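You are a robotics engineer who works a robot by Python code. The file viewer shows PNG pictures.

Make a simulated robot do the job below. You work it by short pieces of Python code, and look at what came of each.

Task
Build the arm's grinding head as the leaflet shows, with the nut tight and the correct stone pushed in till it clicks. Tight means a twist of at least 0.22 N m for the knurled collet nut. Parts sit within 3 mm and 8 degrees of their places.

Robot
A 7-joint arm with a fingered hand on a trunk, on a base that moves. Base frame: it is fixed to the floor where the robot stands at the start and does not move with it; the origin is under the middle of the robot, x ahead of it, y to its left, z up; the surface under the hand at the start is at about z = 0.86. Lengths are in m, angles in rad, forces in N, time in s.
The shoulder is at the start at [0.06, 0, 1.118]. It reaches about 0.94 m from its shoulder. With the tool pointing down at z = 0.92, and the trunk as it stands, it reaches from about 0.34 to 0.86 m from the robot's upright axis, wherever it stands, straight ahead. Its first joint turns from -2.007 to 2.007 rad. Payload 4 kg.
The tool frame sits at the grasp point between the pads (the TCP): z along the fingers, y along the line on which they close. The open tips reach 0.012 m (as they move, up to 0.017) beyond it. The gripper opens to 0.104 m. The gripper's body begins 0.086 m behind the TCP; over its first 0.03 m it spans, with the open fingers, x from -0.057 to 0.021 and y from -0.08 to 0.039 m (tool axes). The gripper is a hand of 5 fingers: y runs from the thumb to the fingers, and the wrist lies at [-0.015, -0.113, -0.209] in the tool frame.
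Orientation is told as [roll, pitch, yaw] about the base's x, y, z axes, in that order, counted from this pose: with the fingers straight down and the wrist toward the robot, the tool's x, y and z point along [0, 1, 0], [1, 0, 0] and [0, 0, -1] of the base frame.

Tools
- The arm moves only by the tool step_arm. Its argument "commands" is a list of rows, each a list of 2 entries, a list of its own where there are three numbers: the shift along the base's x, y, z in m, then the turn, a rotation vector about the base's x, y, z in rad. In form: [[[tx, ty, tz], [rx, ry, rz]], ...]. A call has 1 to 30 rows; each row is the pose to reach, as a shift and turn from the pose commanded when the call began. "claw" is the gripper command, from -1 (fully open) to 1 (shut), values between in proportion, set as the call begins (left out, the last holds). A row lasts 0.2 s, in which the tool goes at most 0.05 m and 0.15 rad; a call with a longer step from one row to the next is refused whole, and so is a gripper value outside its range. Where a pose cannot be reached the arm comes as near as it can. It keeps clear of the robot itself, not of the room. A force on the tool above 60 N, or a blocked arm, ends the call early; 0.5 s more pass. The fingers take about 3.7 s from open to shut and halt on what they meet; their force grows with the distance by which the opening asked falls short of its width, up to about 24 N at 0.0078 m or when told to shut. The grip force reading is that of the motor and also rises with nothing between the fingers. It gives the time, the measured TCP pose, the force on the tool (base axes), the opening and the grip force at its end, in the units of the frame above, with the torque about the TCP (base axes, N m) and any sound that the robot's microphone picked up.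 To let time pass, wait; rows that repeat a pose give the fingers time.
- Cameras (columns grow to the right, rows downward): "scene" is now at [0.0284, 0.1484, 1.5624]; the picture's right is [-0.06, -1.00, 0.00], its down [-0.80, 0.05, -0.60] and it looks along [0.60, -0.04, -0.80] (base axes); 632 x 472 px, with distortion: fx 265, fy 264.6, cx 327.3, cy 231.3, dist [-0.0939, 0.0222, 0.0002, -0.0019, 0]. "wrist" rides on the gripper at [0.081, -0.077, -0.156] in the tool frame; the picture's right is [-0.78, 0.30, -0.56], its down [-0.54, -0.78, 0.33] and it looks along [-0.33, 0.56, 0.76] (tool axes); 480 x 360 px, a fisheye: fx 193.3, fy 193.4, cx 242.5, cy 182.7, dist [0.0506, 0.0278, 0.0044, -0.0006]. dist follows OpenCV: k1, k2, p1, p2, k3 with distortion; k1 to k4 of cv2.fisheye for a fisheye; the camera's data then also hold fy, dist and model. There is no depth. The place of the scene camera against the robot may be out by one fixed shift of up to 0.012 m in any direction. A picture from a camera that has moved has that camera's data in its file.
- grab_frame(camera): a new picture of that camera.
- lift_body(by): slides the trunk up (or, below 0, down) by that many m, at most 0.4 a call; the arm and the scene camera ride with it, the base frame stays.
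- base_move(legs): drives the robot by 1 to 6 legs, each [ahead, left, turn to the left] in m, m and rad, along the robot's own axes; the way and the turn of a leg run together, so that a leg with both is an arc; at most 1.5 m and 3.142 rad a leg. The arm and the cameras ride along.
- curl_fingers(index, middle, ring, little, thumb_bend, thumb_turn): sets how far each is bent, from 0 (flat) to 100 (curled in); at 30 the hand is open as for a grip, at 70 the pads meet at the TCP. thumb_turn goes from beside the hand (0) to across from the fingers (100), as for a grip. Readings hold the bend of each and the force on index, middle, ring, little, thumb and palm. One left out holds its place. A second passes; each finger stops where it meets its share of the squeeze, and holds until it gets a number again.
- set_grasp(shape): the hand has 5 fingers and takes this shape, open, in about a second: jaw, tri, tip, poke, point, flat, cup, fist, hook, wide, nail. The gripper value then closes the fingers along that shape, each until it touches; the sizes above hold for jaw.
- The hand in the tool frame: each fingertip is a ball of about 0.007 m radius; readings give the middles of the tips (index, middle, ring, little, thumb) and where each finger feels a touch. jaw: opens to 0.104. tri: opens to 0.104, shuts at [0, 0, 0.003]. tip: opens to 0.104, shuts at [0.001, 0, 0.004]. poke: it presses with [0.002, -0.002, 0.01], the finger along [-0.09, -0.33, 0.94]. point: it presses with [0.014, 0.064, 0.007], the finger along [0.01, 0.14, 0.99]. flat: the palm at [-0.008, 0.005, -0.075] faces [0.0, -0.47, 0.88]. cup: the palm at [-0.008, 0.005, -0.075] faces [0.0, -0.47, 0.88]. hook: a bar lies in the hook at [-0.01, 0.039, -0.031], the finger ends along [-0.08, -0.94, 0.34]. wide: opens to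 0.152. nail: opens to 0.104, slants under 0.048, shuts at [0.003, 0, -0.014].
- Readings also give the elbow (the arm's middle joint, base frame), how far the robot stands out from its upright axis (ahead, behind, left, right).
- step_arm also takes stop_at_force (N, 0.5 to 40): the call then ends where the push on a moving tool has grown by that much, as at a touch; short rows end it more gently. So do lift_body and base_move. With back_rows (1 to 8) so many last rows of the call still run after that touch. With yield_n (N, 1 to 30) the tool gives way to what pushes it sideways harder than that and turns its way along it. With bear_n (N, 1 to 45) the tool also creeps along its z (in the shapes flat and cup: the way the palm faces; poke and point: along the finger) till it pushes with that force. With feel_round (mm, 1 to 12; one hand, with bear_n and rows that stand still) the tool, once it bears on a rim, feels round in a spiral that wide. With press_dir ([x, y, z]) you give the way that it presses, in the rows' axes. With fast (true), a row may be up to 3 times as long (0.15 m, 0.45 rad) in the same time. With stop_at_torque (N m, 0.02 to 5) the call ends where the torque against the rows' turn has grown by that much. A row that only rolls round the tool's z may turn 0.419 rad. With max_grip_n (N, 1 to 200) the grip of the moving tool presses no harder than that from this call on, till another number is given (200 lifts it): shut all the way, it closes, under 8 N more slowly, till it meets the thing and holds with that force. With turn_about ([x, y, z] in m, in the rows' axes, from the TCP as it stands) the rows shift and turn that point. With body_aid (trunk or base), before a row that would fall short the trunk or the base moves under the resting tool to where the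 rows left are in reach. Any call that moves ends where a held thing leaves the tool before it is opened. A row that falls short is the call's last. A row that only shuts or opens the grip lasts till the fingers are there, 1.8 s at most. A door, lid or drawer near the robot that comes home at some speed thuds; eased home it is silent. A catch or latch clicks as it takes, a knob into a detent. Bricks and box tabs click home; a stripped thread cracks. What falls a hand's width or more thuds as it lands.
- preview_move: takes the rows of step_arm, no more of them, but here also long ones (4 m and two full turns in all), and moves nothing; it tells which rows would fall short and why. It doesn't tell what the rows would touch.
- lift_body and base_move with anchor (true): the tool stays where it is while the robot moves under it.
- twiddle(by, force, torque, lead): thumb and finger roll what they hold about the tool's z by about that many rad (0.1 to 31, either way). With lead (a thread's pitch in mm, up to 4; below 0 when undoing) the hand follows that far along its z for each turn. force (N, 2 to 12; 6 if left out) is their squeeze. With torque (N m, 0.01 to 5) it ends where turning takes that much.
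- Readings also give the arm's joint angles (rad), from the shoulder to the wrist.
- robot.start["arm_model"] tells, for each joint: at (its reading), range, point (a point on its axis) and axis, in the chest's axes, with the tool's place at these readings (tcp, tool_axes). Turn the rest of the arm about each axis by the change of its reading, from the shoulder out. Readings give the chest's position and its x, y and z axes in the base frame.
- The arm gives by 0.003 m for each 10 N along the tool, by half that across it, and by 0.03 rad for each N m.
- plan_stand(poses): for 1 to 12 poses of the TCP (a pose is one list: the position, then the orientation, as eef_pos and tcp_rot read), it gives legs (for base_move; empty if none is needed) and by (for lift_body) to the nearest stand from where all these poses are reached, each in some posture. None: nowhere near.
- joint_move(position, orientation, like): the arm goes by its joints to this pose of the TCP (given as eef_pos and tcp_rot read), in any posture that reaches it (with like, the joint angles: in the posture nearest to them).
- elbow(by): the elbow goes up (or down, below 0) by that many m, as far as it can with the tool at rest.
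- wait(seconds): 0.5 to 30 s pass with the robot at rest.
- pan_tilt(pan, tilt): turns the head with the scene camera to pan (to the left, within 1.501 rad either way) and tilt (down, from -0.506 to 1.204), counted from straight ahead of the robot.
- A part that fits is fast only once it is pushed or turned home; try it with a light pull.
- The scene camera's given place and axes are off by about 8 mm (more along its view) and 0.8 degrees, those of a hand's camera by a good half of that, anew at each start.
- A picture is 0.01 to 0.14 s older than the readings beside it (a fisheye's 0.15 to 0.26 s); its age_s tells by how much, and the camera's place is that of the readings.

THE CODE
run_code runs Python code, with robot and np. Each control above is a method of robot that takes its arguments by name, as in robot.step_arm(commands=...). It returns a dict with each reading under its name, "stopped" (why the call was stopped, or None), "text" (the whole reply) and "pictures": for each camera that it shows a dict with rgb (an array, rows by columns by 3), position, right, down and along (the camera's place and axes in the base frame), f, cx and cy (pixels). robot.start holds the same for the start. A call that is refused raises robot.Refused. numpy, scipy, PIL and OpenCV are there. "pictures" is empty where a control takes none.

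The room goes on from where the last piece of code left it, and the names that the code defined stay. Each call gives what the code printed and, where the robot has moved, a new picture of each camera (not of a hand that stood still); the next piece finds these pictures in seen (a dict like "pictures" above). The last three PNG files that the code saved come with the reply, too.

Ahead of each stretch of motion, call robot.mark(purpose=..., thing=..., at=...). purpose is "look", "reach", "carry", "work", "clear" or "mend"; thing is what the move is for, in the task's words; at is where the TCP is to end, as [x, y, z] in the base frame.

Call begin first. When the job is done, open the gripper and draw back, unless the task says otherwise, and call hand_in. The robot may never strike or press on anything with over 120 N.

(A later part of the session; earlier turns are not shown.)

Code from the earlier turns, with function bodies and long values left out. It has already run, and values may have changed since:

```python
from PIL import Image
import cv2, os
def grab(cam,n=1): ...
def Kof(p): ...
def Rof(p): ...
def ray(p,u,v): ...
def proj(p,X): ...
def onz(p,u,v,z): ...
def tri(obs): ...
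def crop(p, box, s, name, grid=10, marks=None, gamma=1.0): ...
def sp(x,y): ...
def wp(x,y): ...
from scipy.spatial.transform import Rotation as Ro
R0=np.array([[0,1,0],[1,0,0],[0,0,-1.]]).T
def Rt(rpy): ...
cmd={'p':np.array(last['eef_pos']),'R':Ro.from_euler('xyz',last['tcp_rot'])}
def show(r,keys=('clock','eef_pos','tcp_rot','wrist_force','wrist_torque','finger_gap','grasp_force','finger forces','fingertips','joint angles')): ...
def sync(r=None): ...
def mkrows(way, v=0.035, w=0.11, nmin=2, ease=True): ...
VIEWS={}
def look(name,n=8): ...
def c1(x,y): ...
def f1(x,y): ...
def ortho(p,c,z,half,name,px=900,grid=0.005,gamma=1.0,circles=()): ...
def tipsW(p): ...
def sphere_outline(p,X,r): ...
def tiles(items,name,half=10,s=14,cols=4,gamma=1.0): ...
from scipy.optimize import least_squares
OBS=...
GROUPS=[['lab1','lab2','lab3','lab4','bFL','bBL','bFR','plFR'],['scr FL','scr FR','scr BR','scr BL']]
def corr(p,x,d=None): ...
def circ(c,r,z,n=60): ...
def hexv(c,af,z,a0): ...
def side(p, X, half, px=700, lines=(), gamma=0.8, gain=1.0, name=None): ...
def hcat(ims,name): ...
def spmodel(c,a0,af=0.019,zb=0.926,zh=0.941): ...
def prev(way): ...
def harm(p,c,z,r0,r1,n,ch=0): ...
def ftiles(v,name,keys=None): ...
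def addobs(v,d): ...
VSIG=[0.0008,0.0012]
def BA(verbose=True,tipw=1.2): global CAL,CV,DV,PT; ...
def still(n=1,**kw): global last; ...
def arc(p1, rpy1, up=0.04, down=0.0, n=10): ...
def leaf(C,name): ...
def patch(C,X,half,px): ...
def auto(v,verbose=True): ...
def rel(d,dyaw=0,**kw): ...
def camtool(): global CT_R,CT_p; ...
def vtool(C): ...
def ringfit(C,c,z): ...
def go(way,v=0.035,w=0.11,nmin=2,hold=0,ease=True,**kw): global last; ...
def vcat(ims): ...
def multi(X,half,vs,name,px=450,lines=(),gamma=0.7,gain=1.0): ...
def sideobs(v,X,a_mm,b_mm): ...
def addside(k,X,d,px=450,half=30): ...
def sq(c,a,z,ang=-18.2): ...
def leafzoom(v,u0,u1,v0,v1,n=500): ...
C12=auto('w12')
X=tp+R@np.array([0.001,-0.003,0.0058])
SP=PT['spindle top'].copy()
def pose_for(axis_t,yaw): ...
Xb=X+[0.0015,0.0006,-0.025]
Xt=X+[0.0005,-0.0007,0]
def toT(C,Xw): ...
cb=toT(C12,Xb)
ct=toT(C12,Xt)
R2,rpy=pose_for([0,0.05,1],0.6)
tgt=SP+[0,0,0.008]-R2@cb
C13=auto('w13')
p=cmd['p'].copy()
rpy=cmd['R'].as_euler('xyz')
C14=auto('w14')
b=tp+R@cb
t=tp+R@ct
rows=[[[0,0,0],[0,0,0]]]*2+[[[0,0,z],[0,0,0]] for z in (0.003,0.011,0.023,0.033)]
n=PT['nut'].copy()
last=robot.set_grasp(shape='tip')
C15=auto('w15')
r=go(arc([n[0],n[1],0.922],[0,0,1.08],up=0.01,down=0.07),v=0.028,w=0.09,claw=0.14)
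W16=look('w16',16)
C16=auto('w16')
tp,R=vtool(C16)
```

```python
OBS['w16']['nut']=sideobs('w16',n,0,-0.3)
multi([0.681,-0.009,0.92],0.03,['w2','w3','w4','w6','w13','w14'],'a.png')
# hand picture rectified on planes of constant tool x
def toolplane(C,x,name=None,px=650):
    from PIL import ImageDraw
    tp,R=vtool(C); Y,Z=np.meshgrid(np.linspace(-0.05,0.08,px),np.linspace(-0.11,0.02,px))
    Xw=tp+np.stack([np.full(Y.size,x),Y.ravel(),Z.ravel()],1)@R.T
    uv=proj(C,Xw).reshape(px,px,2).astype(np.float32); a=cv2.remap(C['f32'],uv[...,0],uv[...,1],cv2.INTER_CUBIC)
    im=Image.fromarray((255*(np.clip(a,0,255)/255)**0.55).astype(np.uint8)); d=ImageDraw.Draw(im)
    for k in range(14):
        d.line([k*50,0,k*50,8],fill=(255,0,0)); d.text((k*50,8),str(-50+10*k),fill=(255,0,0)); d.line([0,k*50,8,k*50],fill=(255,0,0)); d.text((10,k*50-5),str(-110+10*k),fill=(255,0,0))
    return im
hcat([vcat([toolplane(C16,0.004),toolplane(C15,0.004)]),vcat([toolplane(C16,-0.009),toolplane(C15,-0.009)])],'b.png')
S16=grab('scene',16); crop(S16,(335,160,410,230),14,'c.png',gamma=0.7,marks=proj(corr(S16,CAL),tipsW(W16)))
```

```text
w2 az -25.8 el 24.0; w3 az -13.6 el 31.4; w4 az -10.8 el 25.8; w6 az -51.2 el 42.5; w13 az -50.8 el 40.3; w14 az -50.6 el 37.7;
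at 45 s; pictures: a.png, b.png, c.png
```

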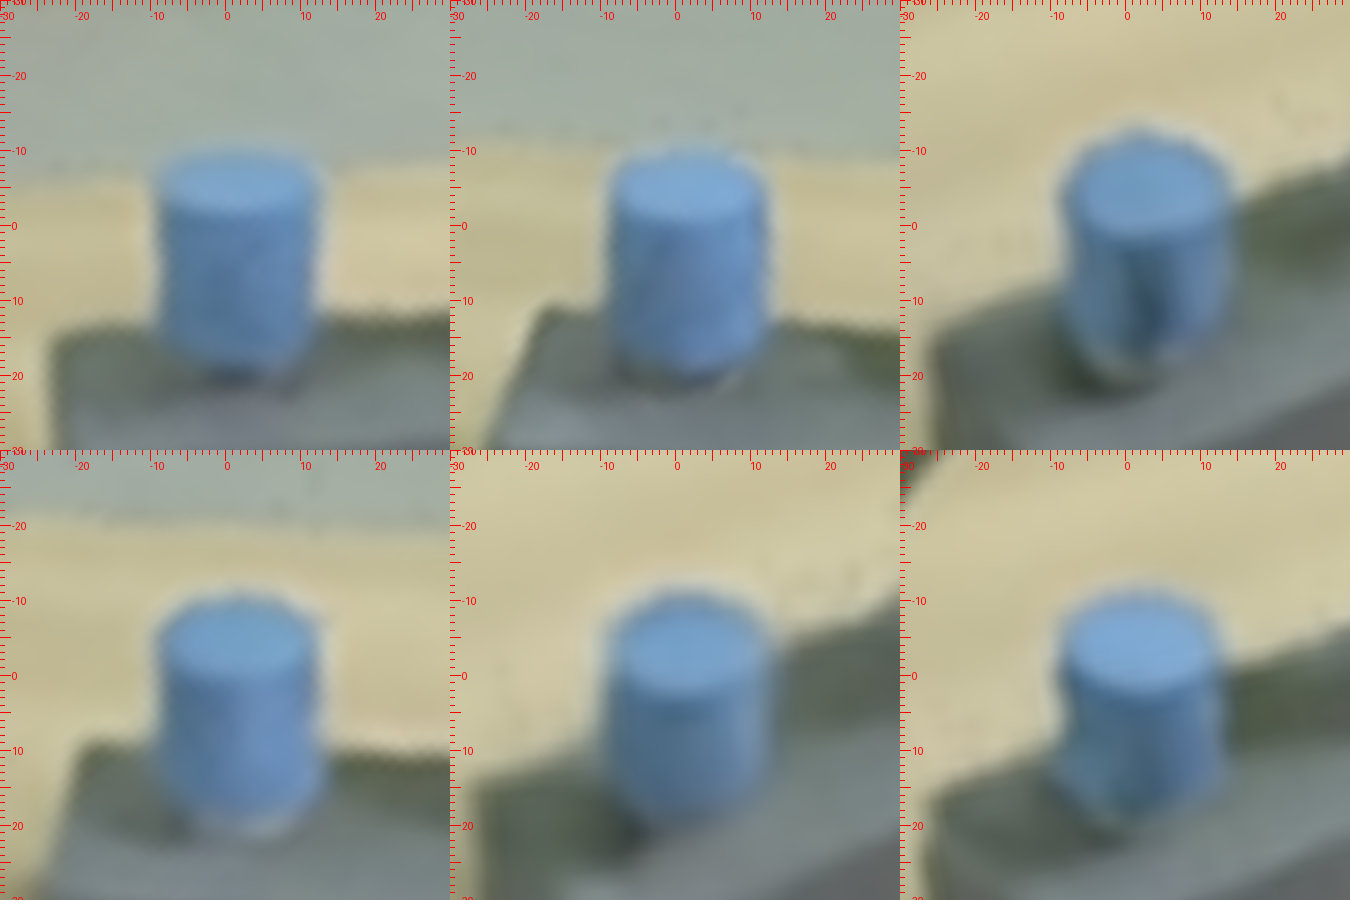

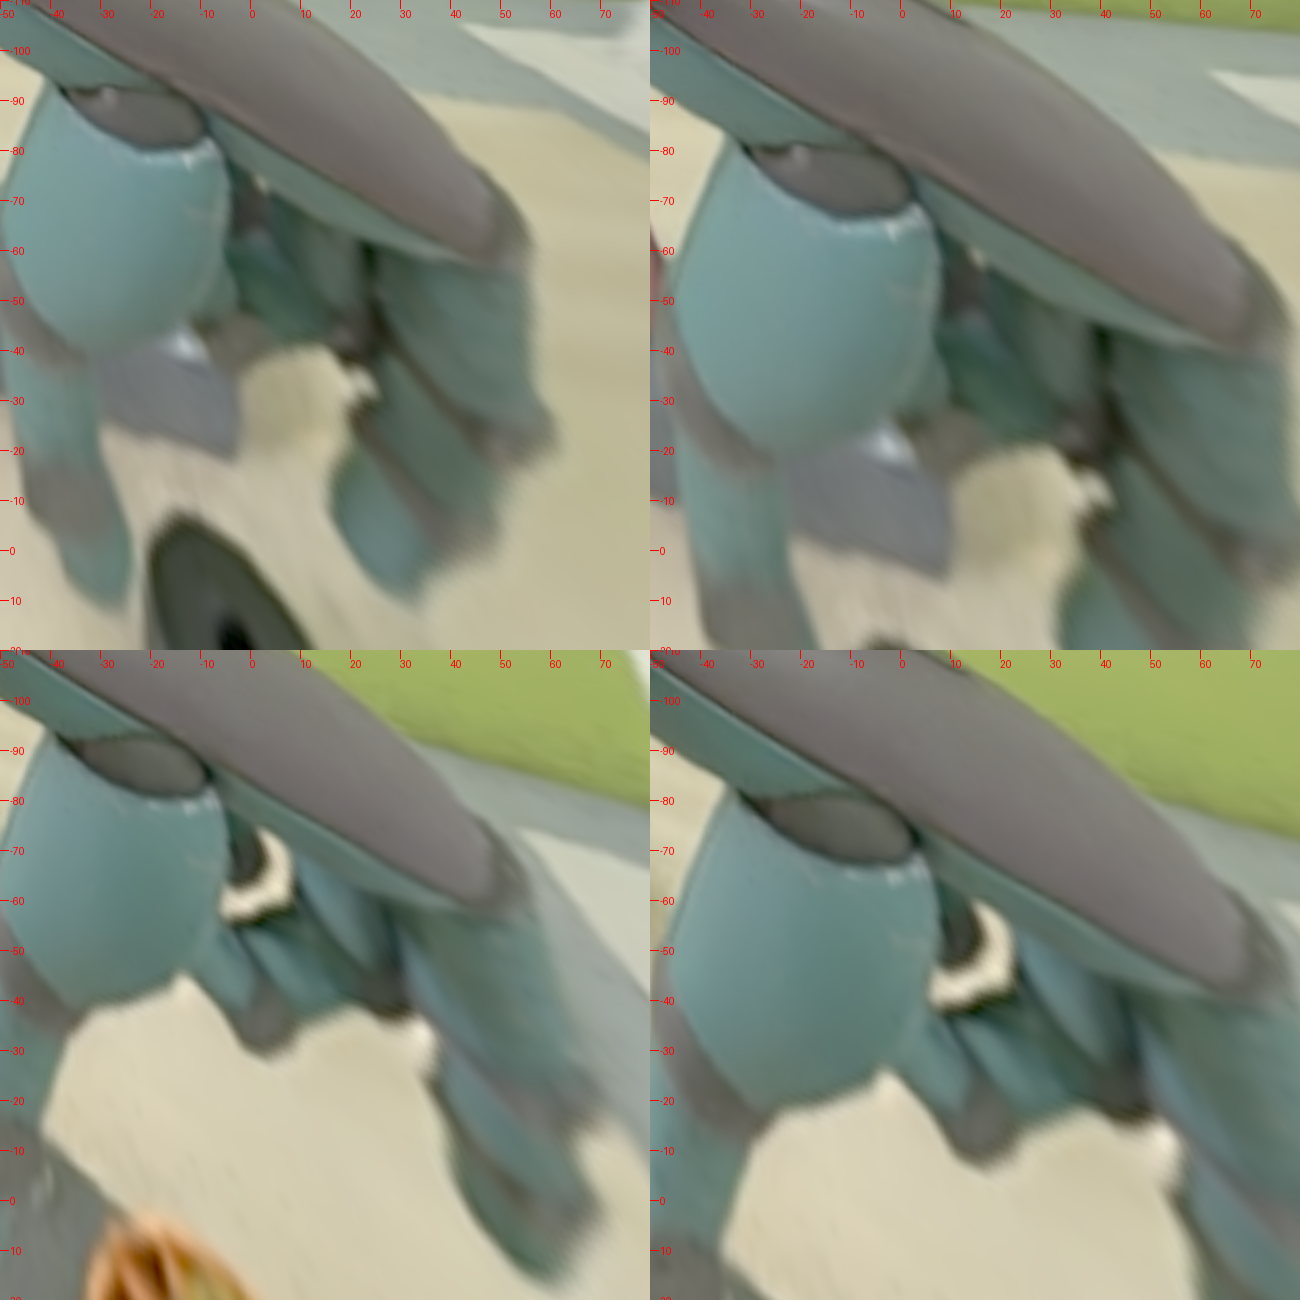

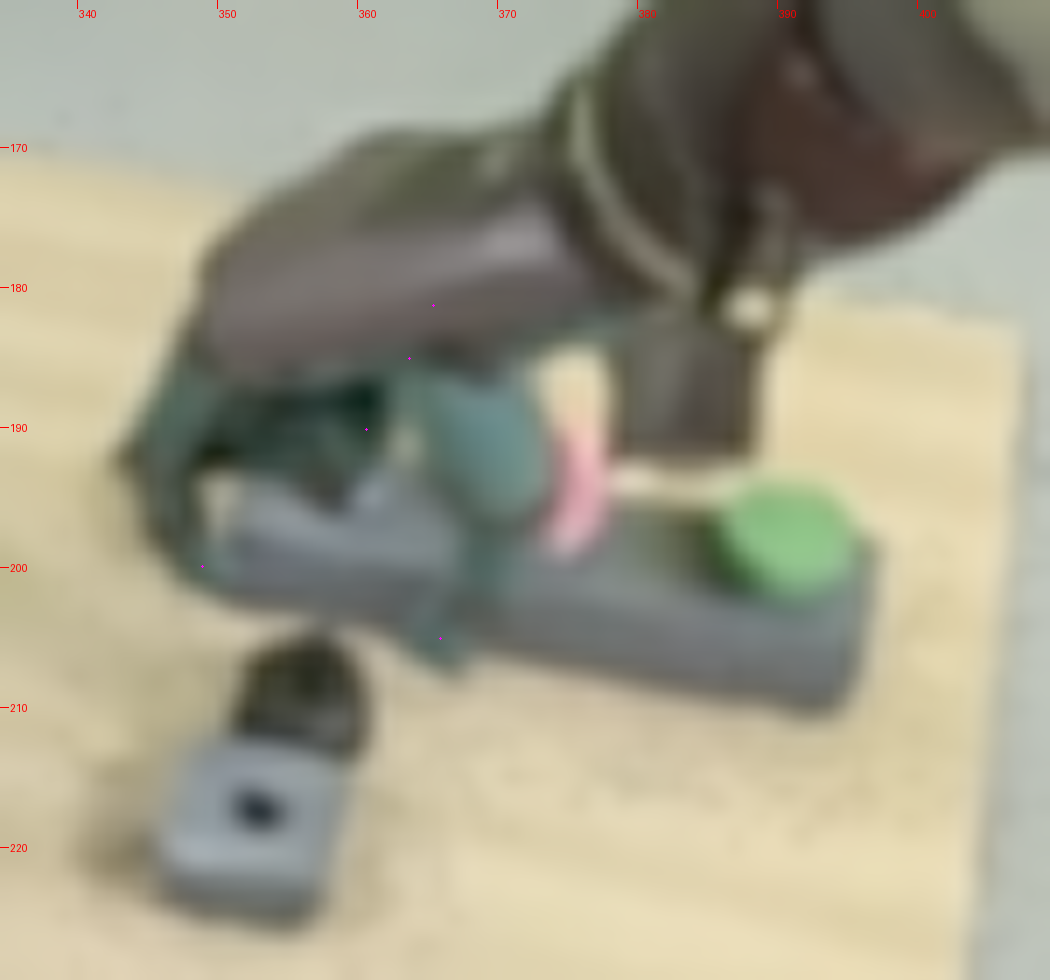

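```python
p=cmd['p'].copy(); d=np.array([n[0]-0.6215,n[1]-0.0036,0])
prev([(p+d+[0,0,-0.016],[0,0,1.35]),(p+d+[0,0,-0.034],[0,0,1.35])])
r=go([(p+d+[0,0,-0.018],[0,0,1.35])],v=0.008,w=0.07); show(r,('eef_pos','tcp_rot','wrist_force','joint angles'))
W17=look('w17',12); C17=auto('w17'); tp,R=vtool(C17); print(tp,R.T@(n-tp))
side(C17,n,0.04,px=900,name='b.png',gamma=0.6,lines=[circ(n,0.004,n[2]),circ(n,0.016,0.8695),circ(n,0.016,0.889)])
```

```text
every row is in reach
fingertips at the last pose, as now bent (base frame): [[0.626, 0.035, 0.885], [0.627, 0.001, 0.936], [0.643, -0.006, 0.945], [0.654, -0.01, 0.951], [0.613, -0.023, 0.886]]
stopped: None
  eef_pos [0.6189, 0.0078, 0.9046]
  tcp_rot [0.001, 0.001, 1.351]
  wrist_force [-0.2, 0.0, -0.7]
  joint angles [0.73, 1.19, 1.007, 1.302, -0.326, 0.922, -1.358]
w17 d [ 0.002  -0.     -0.0002  0.      0.0008 -0.0019] {'lab3': [0.1, -0.2], 'lab4': [0.3, -0.4], 'bBL': [-0.3, 0.5], 'scr FR': [-0.1, 0.5]}
[0.6217 0.0078 0.9055] [-0.0002 -0.0028  0.0131]
at 47 s; pictures: scene, wrist, b.png
```

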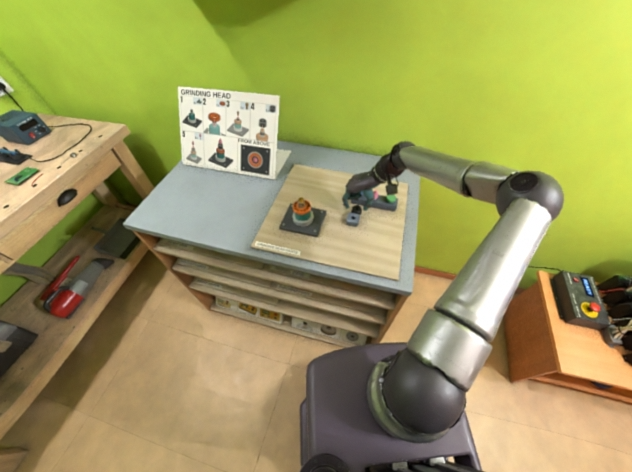

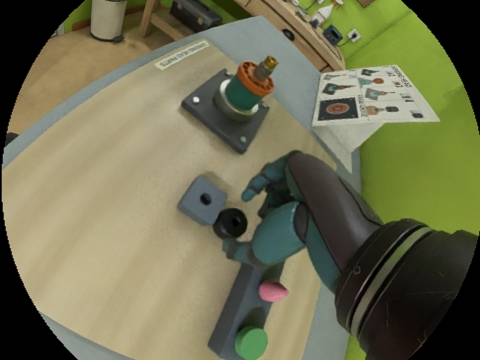

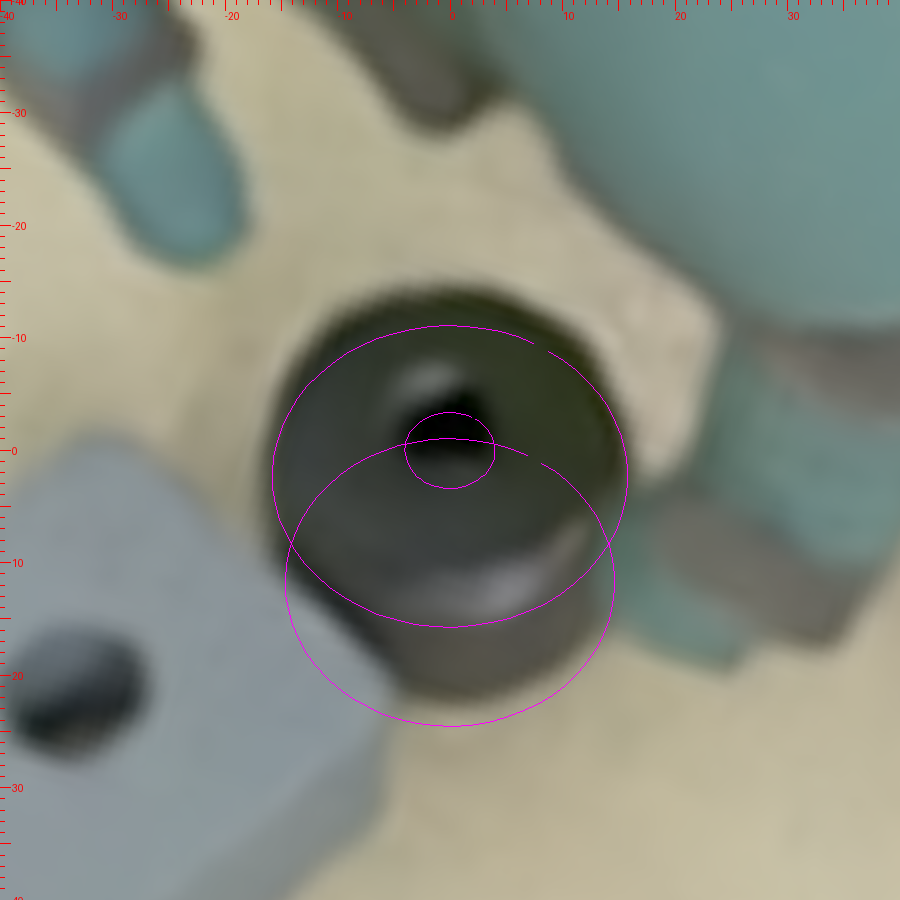

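```python
def resolve(v,verbose=True):
    o=OBS[v]; ks=[k for k in o if k in PT]
    def f(d): return np.concatenate([d[:3]/VSIG[0],d[3:]/VSIG[1],((proj(corr(VIEWS[v],CAL,d),[PT[k] for k in ks])-np.array([o[k] for k in ks]))/np.array([[0.45 if k[0] in 'lb' else 0.25] for k in ks])).ravel()])
    s=least_squares(f,np.zeros(6),x_scale=0.001); CV[v]=corr(VIEWS[v],CAL,s.x); DV[v]=s.x
    if verbose: print(v,'d',s.x,{k:np.round(proj(CV[v],PT[k])[0]-o[k],1).tolist() for k in ks})
    return CV[v]
OBS['w17']['nut']=sideobs('w17',n,-0.4,-2.3); C17=resolve('w17'); tp,R=vtool(C17); print(tp,R.T@(n-tp))
d=n-tp-R@np.array([0.0,-0.0003,0]); d[2]=0; print(d)
p=cmd['p'].copy(); dz=0.888-0.905
r=go([(p+d+[0,0,-0.004],[0,0,1.35]),(p+d+[0,0,dz],[0,0,1.35])],v=0.004,ease=False,stop_at_force=3); show(r,('eef_pos','tcp_rot','wrist_force','finger forces'))
W18=look('w18',12); C18=auto('w18'); tp,R=vtool(C18); print(tp,R.T@(n-tp))
side(C18,n,0.04,px=900,name='b.png',gamma=0.6,lines=[circ(n,0.004,n[2]),circ(n,0.016,0.8695),circ(n,0.016,0.889)])
```

```text
w17 d [ 0.0011 -0.001  -0.001   0.0013  0.0009 -0.0036] {'lab3': [0.7, -0.5], 'lab4': [0.9, -0.6], 'bBL': [-0.1, 0.1], 'scr FR': [0.6, 0.1], 'nut': [-0.8, 0.3]}
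[0.6208 0.0069 0.9047] [-0.0009 -0.0018  0.0123]
[ 0.0005 -0.0017  0.    ]
stopped: None
  eef_pos [0.6215, 0.0051, 0.8873]
  tcp_rot [0.0, 0.001, 1.352]
  wrist_force [-0.1, -0.4, 0.5]
  finger forces [0.0, 0.0, 0.1, 0.1, 0.1, 0.1]
w18 d [-0.0015 -0.      0.0021  0.0004  0.0004  0.    ] {'lab3': [0.1, -0.1], 'lab4': [-0.1, -0.2], 'bBL': [0.0, 0.1], 'scr FR': [-0.0, 0.1]}
[0.6214 0.0046 0.8893] [ 0.0002  0.0004 -0.0031]
at 48 s; pictures: scene, wrist, b.png
```

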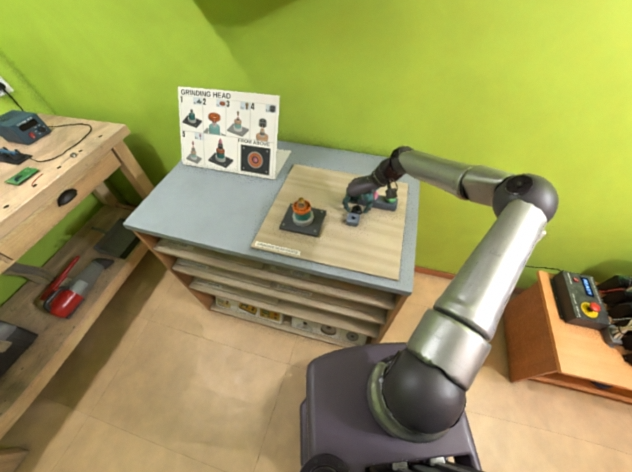

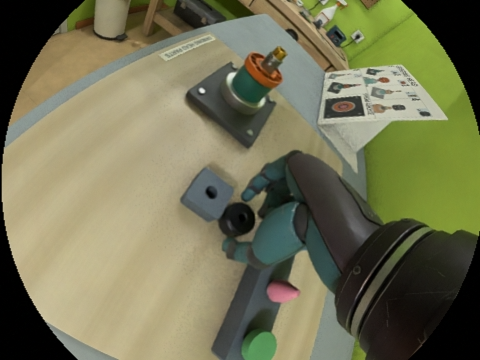

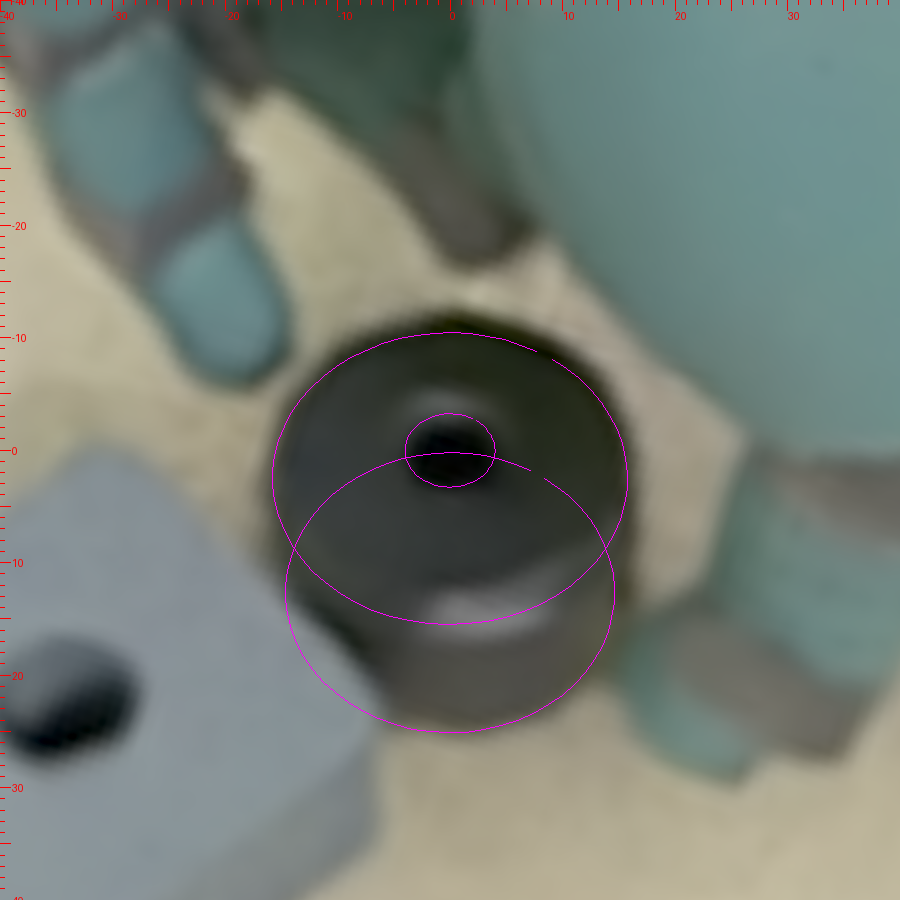

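```python
r=rel([0,0,-0.0008],nmin=1,ease=False,hold=4,claw=1,max_grip_n=10); print(r['text'])
W19=look('w19',16); C19=auto('w19'); tp,R=vtool(C19); print(tp,R.T@(n-tp))
side(C19,n,0.035,px=900,name='b.png',gamma=0.6,lines=[circ(n,0.004,n[2]),circ(n,0.016,0.8695),circ(n,0.016,0.889)])
```

```text
clock: 50.4
eef_pos: [0.6198, 0.0047, 0.8869]
tcp_rot: [-0.001, 0.001, 1.352]
wrist_force: [-0.2, -0.3, 0.2]
mean force: [-0.06, -0.27, -0.04]
wrist_torque: [0.03, 0.01, 0.0]
finger_gap: 0.0301
grasp_force: 9.9
shape: tip
bend: [59.0, 100.0, 100.0, 100.0, 59.0, 100.0]
finger forces: [8.2, 0.0, 0.0, 0.0, 8.5, 0.0]
fingertips: [[0.0001, 0.0218, 0.004], [-0.0085, -0.0034, -0.0574], [-0.0256, -0.0058, -0.0647], [-0.0369, -0.0068, -0.0696], [0.0001, -0.0223, 0.0022]]
touch: [[0.0002, 0.0171, 0.004], -, -, -, [-0.0003, -0.0165, 0.0035]]
joint angles: [0.723, 1.223, 0.991, 1.29, -0.335, 0.906, -1.377]
elbow: [0.3059, -0.2193, 1.2391]
joints allow a turn about the tool's z of: [4.538, -1.92]
trunk travel left (down, up): [-0.698, 0.292]
robot x, y, heading: [0.0015, 0.0013, -0.0]
stands out: [0.687, 0.276, 0.276, 0.299]
chest position: [0.0018, -0.0002, 1.1187]
chest axes: [[1.0, 0.0, -0.0019], [0.0, 1.0, 0.0002], [0.0019, -0.0002, 1.0]]
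head pan, tilt: [-0.063, 0.927]
w19 d [-0.001  -0.0003  0.0002  0.0001  0.001   0.    ] {'lab1': [-0.1, -0.0], 'lab2': [0.1, -0.0], 'lab3': [0.1, -0.1], 'lab4': [-0.2, -0.2], 'bBL': [-0.2, 0.2], 'scr FR': [0.0, 0.2]}
[0.6213 0.0036 0.8865] [ 0.0003  0.0013 -0.0059]
at 50 s; pictures: scene, wrist, b.png
```

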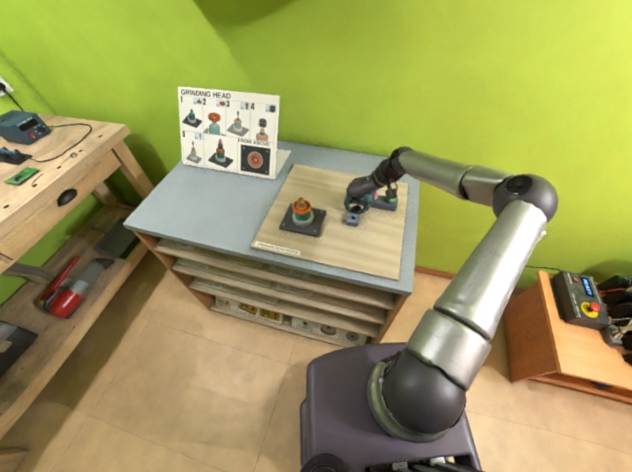

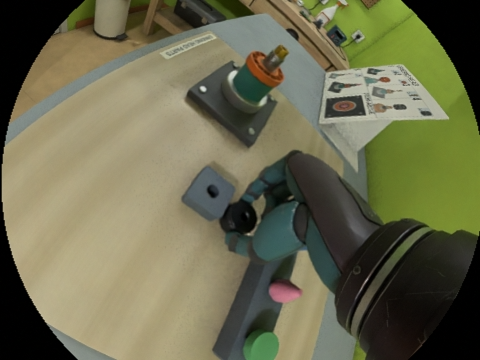

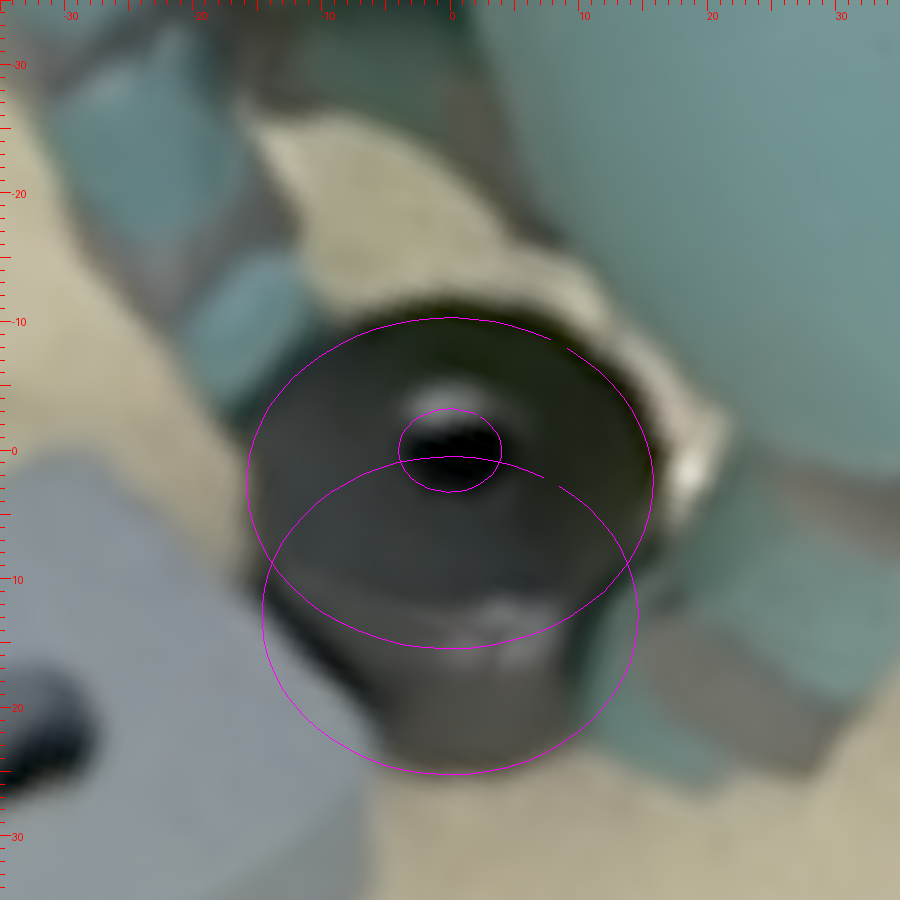

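```python
robot.mark(purpose='carry',thing='knurled collet nut',at=[SP[0],SP[1],0.982])
cmd['p']=np.array([0.6210,0.0045,0.8868])
p=cmd['p'].copy(); cmd['p']=p+[0,0,0.02]
Wy=arc([SP[0]-0.0003,SP[1]-0.0008,1.003],[0,0,0.8],up=0.12,down=0.03); cmd['p']=p
r=go([(p+[0,0,0.02],[0,0,1.35])]+Wy,v=0.026,w=0.09); show(r)
W20=look('w20',16); C20=auto('w20'); tp,R=vtool(C20); print(tp)
nt=np.array([0.0002,0.0006,-0.0059]); nb=np.array([0.0002,0.0006,0.017])
t=tp+R@nt;b=tp+R@nb; print(t,b,SP)
hcat([side(C20,t-[0,0,0.02],0.035,px=700,gamma=0.6),side(C20,t-[0,0,0.02],0.035,px=700,gamma=0.6,lines=[circ(t,0.004,t[2]),circ(b,0.0165,b[2]),circ(SP,0.0172,0.945),circ(SP,0.0275,0.945),circ(SP,0.01,SP[2])])],'a.png')
def diffim(a,b,box,s=10):
    ims=[]
    for q in (a,b):
        x=cv2.resize(q['f32'][box[1]:box[3],box[0]:box[2]],None,fx=s,fy=s,interpolation=cv2.INTER_CUBIC); x=255*(np.clip(x,0,255)/255)**0.5
        x[::5*s,::4]=(255,0,255); x[::4,::5*s]=(255,0,255); ims.append(Image.fromarray(x.astype(np.uint8)))
    return ims
hcat(diffim(W19,W20,(210,185,275,250)),'b.png')
```

```text
stopped: None
  clock 54.0
  eef_pos [0.5963, 0.1863, 1.0029]
  tcp_rot [0.001, 0.005, 0.8]
  wrist_force [0.0, 0.5, -0.7]
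  wrist_torque [0.0, -0.02, 0.01]
  finger_gap 0.0304
  grasp_force 10.2
  finger forces [8.3, 0.1, 0.0, 0.1, 8.4, 0.1]
  fingertips [[0.0001, 0.0218, 0.004], [-0.008, -0.0026, -0.0589], [-0.0254, -0.0037, -0.0664], [-0.0368, -0.0048, -0.0713], [0.0001, -0.0223, 0.0022]]
  joint angles [0.342, 0.703, 0.775, 1.609, -0.251, 0.443, -0.436]
w20 d [ 0.0002  0.0016  0.0003  0.0004 -0.      0.0025] {'lab1': [-0.1, -0.1], 'lab2': [-0.1, -0.0], 'lab3': [0.1, 0.1], 'lab4': [0.2, 0.1], 'bFL': [-0.2, -0.1], 'scr FL': [-0.0, 0.2], 'scr FR': [0.3, -0.3], 'scr BL': [-0.3, -0.3]}
[0.5966 0.1863 1.0028]
[0.5969 0.1869 1.0087] [0.5968 0.1868 0.9858] [0.5977 0.1862 0.9658]
at 54 s; pictures: scene, wrist, a.png, b.png
```

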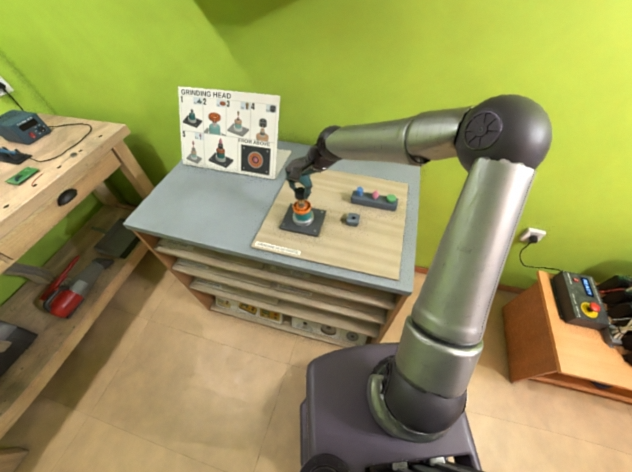

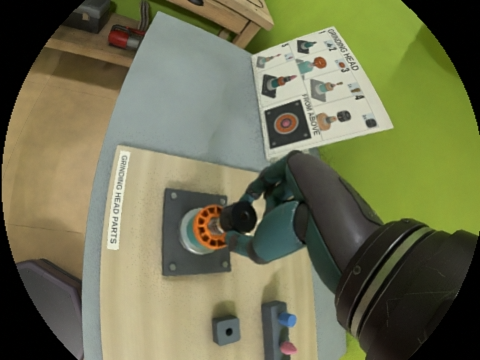

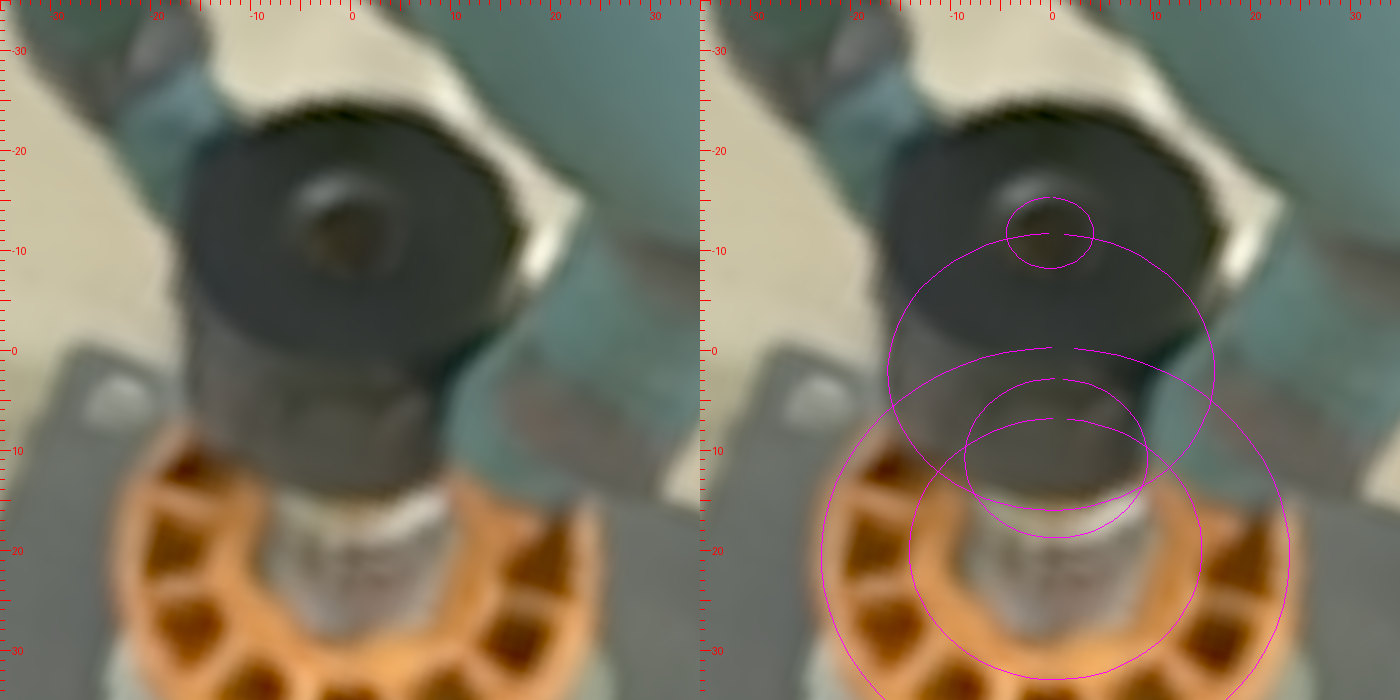

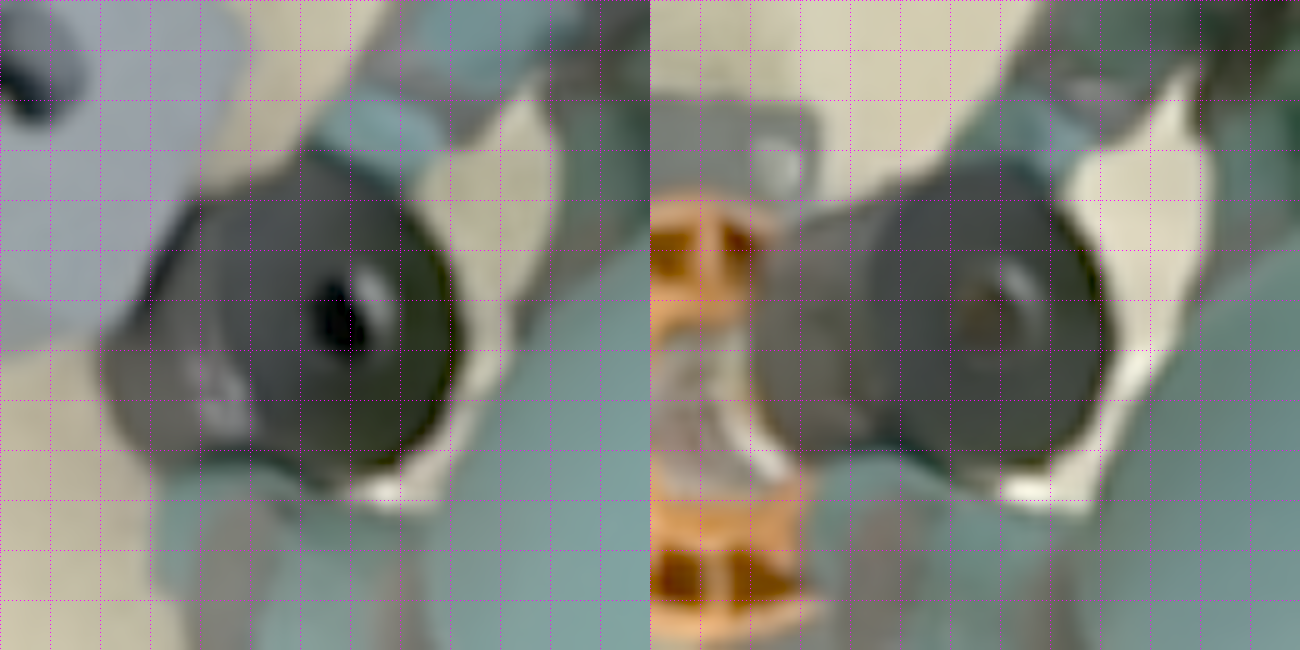

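```python
p=cmd['p'].copy(); rpy=[0,-0.003,0.8]
r=go([(p+[0.0006,-0.0010,-0.005],rpy),(p+[0.0006,-0.0010,-0.031],rpy)],v=0.0025,ease=False,stop_at_force=2.5); print(r['text'])
W21=look('w21',16); C21=auto('w21'); tp,R=vtool(C21); print(tp)
def nutview(C,name='a.png'):
    tp,R=vtool(C); t=tp+R@nt;b=tp+R@nb; print('tcp',tp,'nut top',t,'bottom',b)
    t[:2]=SP[:2]; b[:2]=SP[:2]
    hcat([side(C,SP,0.035,px=700,gamma=0.6),side(C,SP,0.035,px=700,gamma=0.6,lines=[circ(t,0.004,t[2]),circ(b,0.016,b[2]),circ(SP,0.0172,0.945),circ(SP,0.0275,0.945)])],name)
nutview(C21)
hcat(diffim(W20,W21,(210,185,275,250)),'b.png')
```

```text
clock: 56.8
eef_pos: [0.5954, 0.1846, 0.9805]
tcp_rot: [0.0, -0.001, 0.797]
wrist_force: [-1.0, 0.5, -0.1]
wrist_torque: [0.0, 0.01, -0.04]
finger_gap: 0.0291
grasp_force: 10.3
shape: tip
bend: [58.0, 100.0, 100.0, 100.0, 60.0, 100.0]
finger forces: [8.6, 0.0, 0.1, 0.1, 8.7, 0.1]
fingertips: [[0.0001, 0.0218, 0.004], [-0.008, -0.0026, -0.0589], [-0.0254, -0.0037, -0.0664], [-0.0368, -0.0048, -0.0713], [0.0001, -0.0223, 0.0022]]
touch: [[0.0015, 0.0172, 0.0038], -, -, -, [-0.0003, -0.0172, 0.0028]]
joint angles: [0.332, 0.738, 0.752, 1.628, -0.264, 0.387, -0.442]
elbow: [0.2819, -0.0766, 1.376]
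joints allow a turn about the tool's z of: [3.142, -2.094]
trunk travel left (down, up): [-0.698, 0.292]
robot x, y, heading: [0.0015, 0.0013, -0.0]
stands out: [0.657, 0.276, 0.276, 0.276]
chest position: [0.0016, 0.001, 1.1175]
chest axes: [[1.0, 0.0, -0.0016], [0.0, 1.0, -0.0008], [0.0016, 0.0008, 1.0]]
head pan, tilt: [-0.063, 0.927]
stopped in row 11: the force on the tool changed by as much as was asked; the commanded pose now lies on the row's line, as far along as the tool got
w21 d [ 0.0008  0.0002 -0.0009  0.0001 -0.     -0.0004] {'lab1': [0.2, -0.1], 'lab2': [0.0, -0.2], 'lab3': [-0.0, -0.1], 'lab4': [-0.1, 0.1], 'bFL': [0.0, 0.2], 'scr FL': [-0.1, 0.0], 'scr FR': [0.1, -0.2], 'scr BL': [-0.2, 0.8]}
[0.5969 0.1852 0.9799]
tcp [0.5969 0.1852 0.9799] nut top [0.5972 0.1858 0.9858] bottom [0.5972 0.1858 0.9629]
at 57 s; pictures: scene, wrist, a.png, b.png
```

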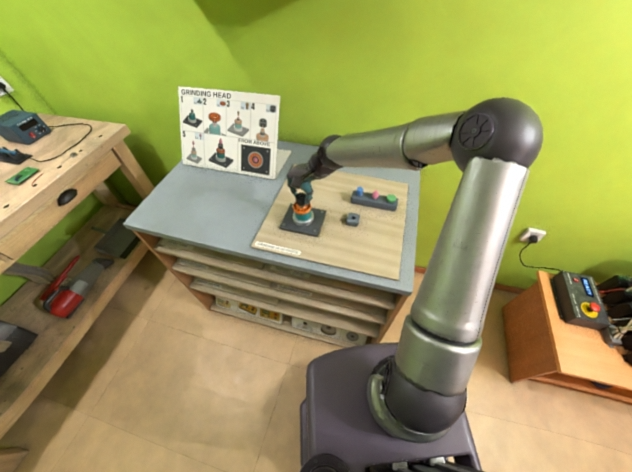

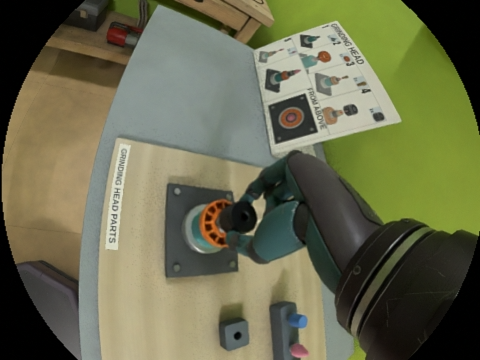

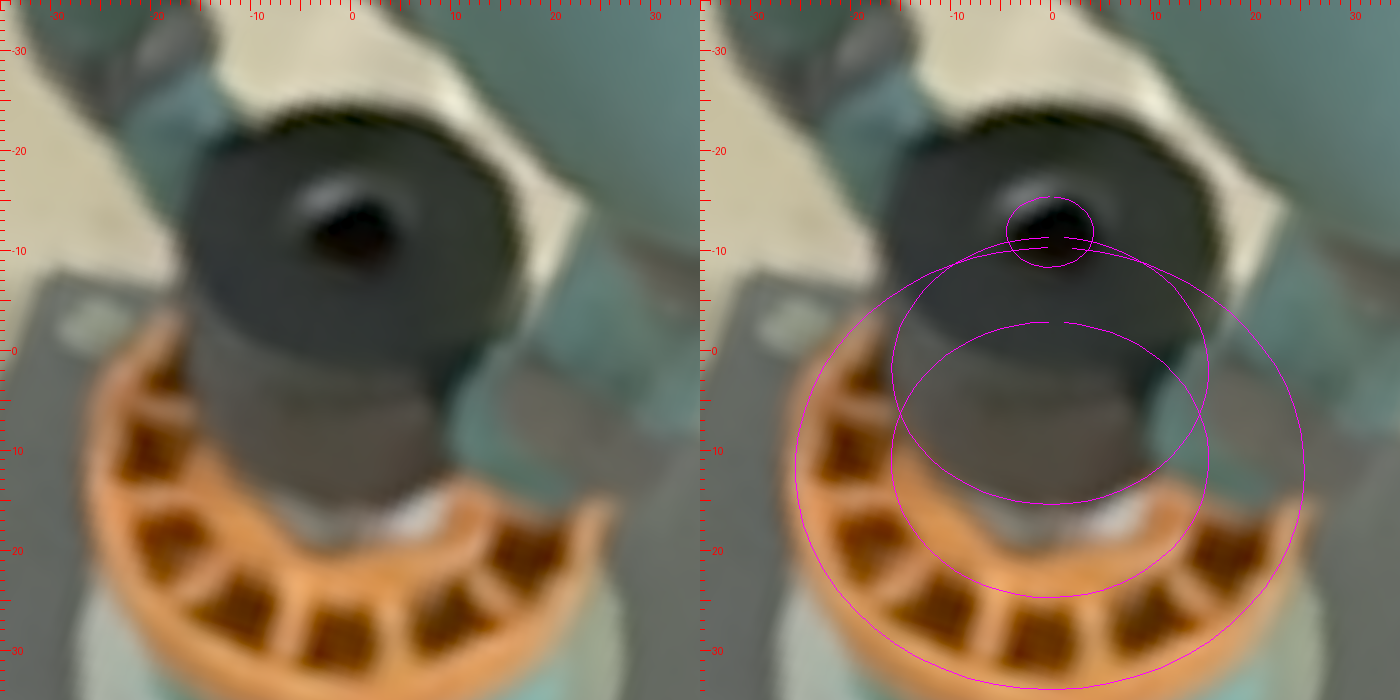

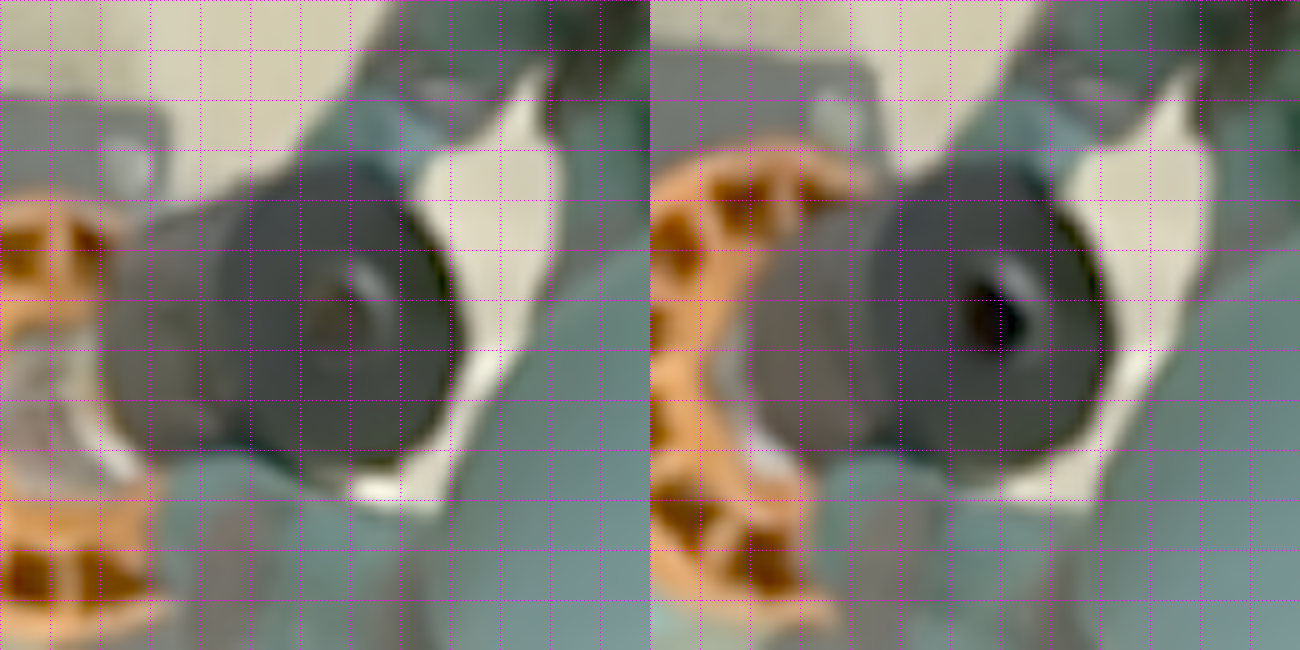

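```python
robot.mark(purpose='work',thing='knurled collet nut',at=[SP[0],SP[1],0.974])
last=r=robot.twiddle(by=6.3,force=8,torque=0.12,lead=1.5); print(r['text'])
W22=look('w22',16); C22=auto('w22'); nutview(C22)
hcat(diffim(W21,W22,(210,185,275,250)),'b.png')
```

```text
clock: 75.4
eef_pos: [0.5971, 0.1832, 0.9792]
tcp_rot: [0.0, -0.001, 0.797]
wrist_force: [0.7, 0.7, -0.3]
wrist_torque: [-0.03, 0.01, 0.02]
finger_gap: 0.0359
grasp_force: 0.0
shape: tip
bend: [56.0, 96.0, 98.0, 99.0, 59.0, 100.0]
finger forces: [0.0, 0.0, 0.0, 0.0, 0.1, 0.0]
fingertips: [[0.0045, 0.0261, 0.0032], [-0.0077, -0.0044, -0.0519], [-0.0259, -0.0058, -0.0603], [-0.0364, -0.0076, -0.0666], [-0.0056, -0.0252, 0.0032]]
joint angles: [0.332, 0.74, 0.75, 1.628, -0.265, 0.386, -0.443]
elbow: [0.2846, -0.0778, 1.3767]
trunk travel left (down, up): [-0.698, 0.292]
robot x, y, heading: [0.0015, 0.0013, -0.0]
stands out: [0.657, 0.276, 0.276, 0.276]
chest position: [0.0018, 0.0009, 1.1176]
chest axes: [[1.0, 0.0, -0.0017], [0.0, 1.0, -0.0007], [0.0017, 0.0007, 1.0]]
head pan, tilt: [-0.063, 0.927]
fingers rolled: 6.301
strokes: 9
w22 d [-0.0002  0.0015  0.0001  0.0002  0.      0.0004] {'lab1': [0.0, -0.0], 'lab2': [0.0, -0.1], 'lab3': [-0.1, 0.0], 'lab4': [0.0, 0.0], 'bFL': [-0.1, 0.2], 'scr FL': [-0.1, -0.2], 'scr FR': [0.1, -0.1]}
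tcp [0.5971 0.1847 0.9799] nut top [0.5974 0.1853 0.9858] bottom [0.5973 0.1853 0.9629]
at 75 s; pictures: scene, wrist, a.png, b.png
```

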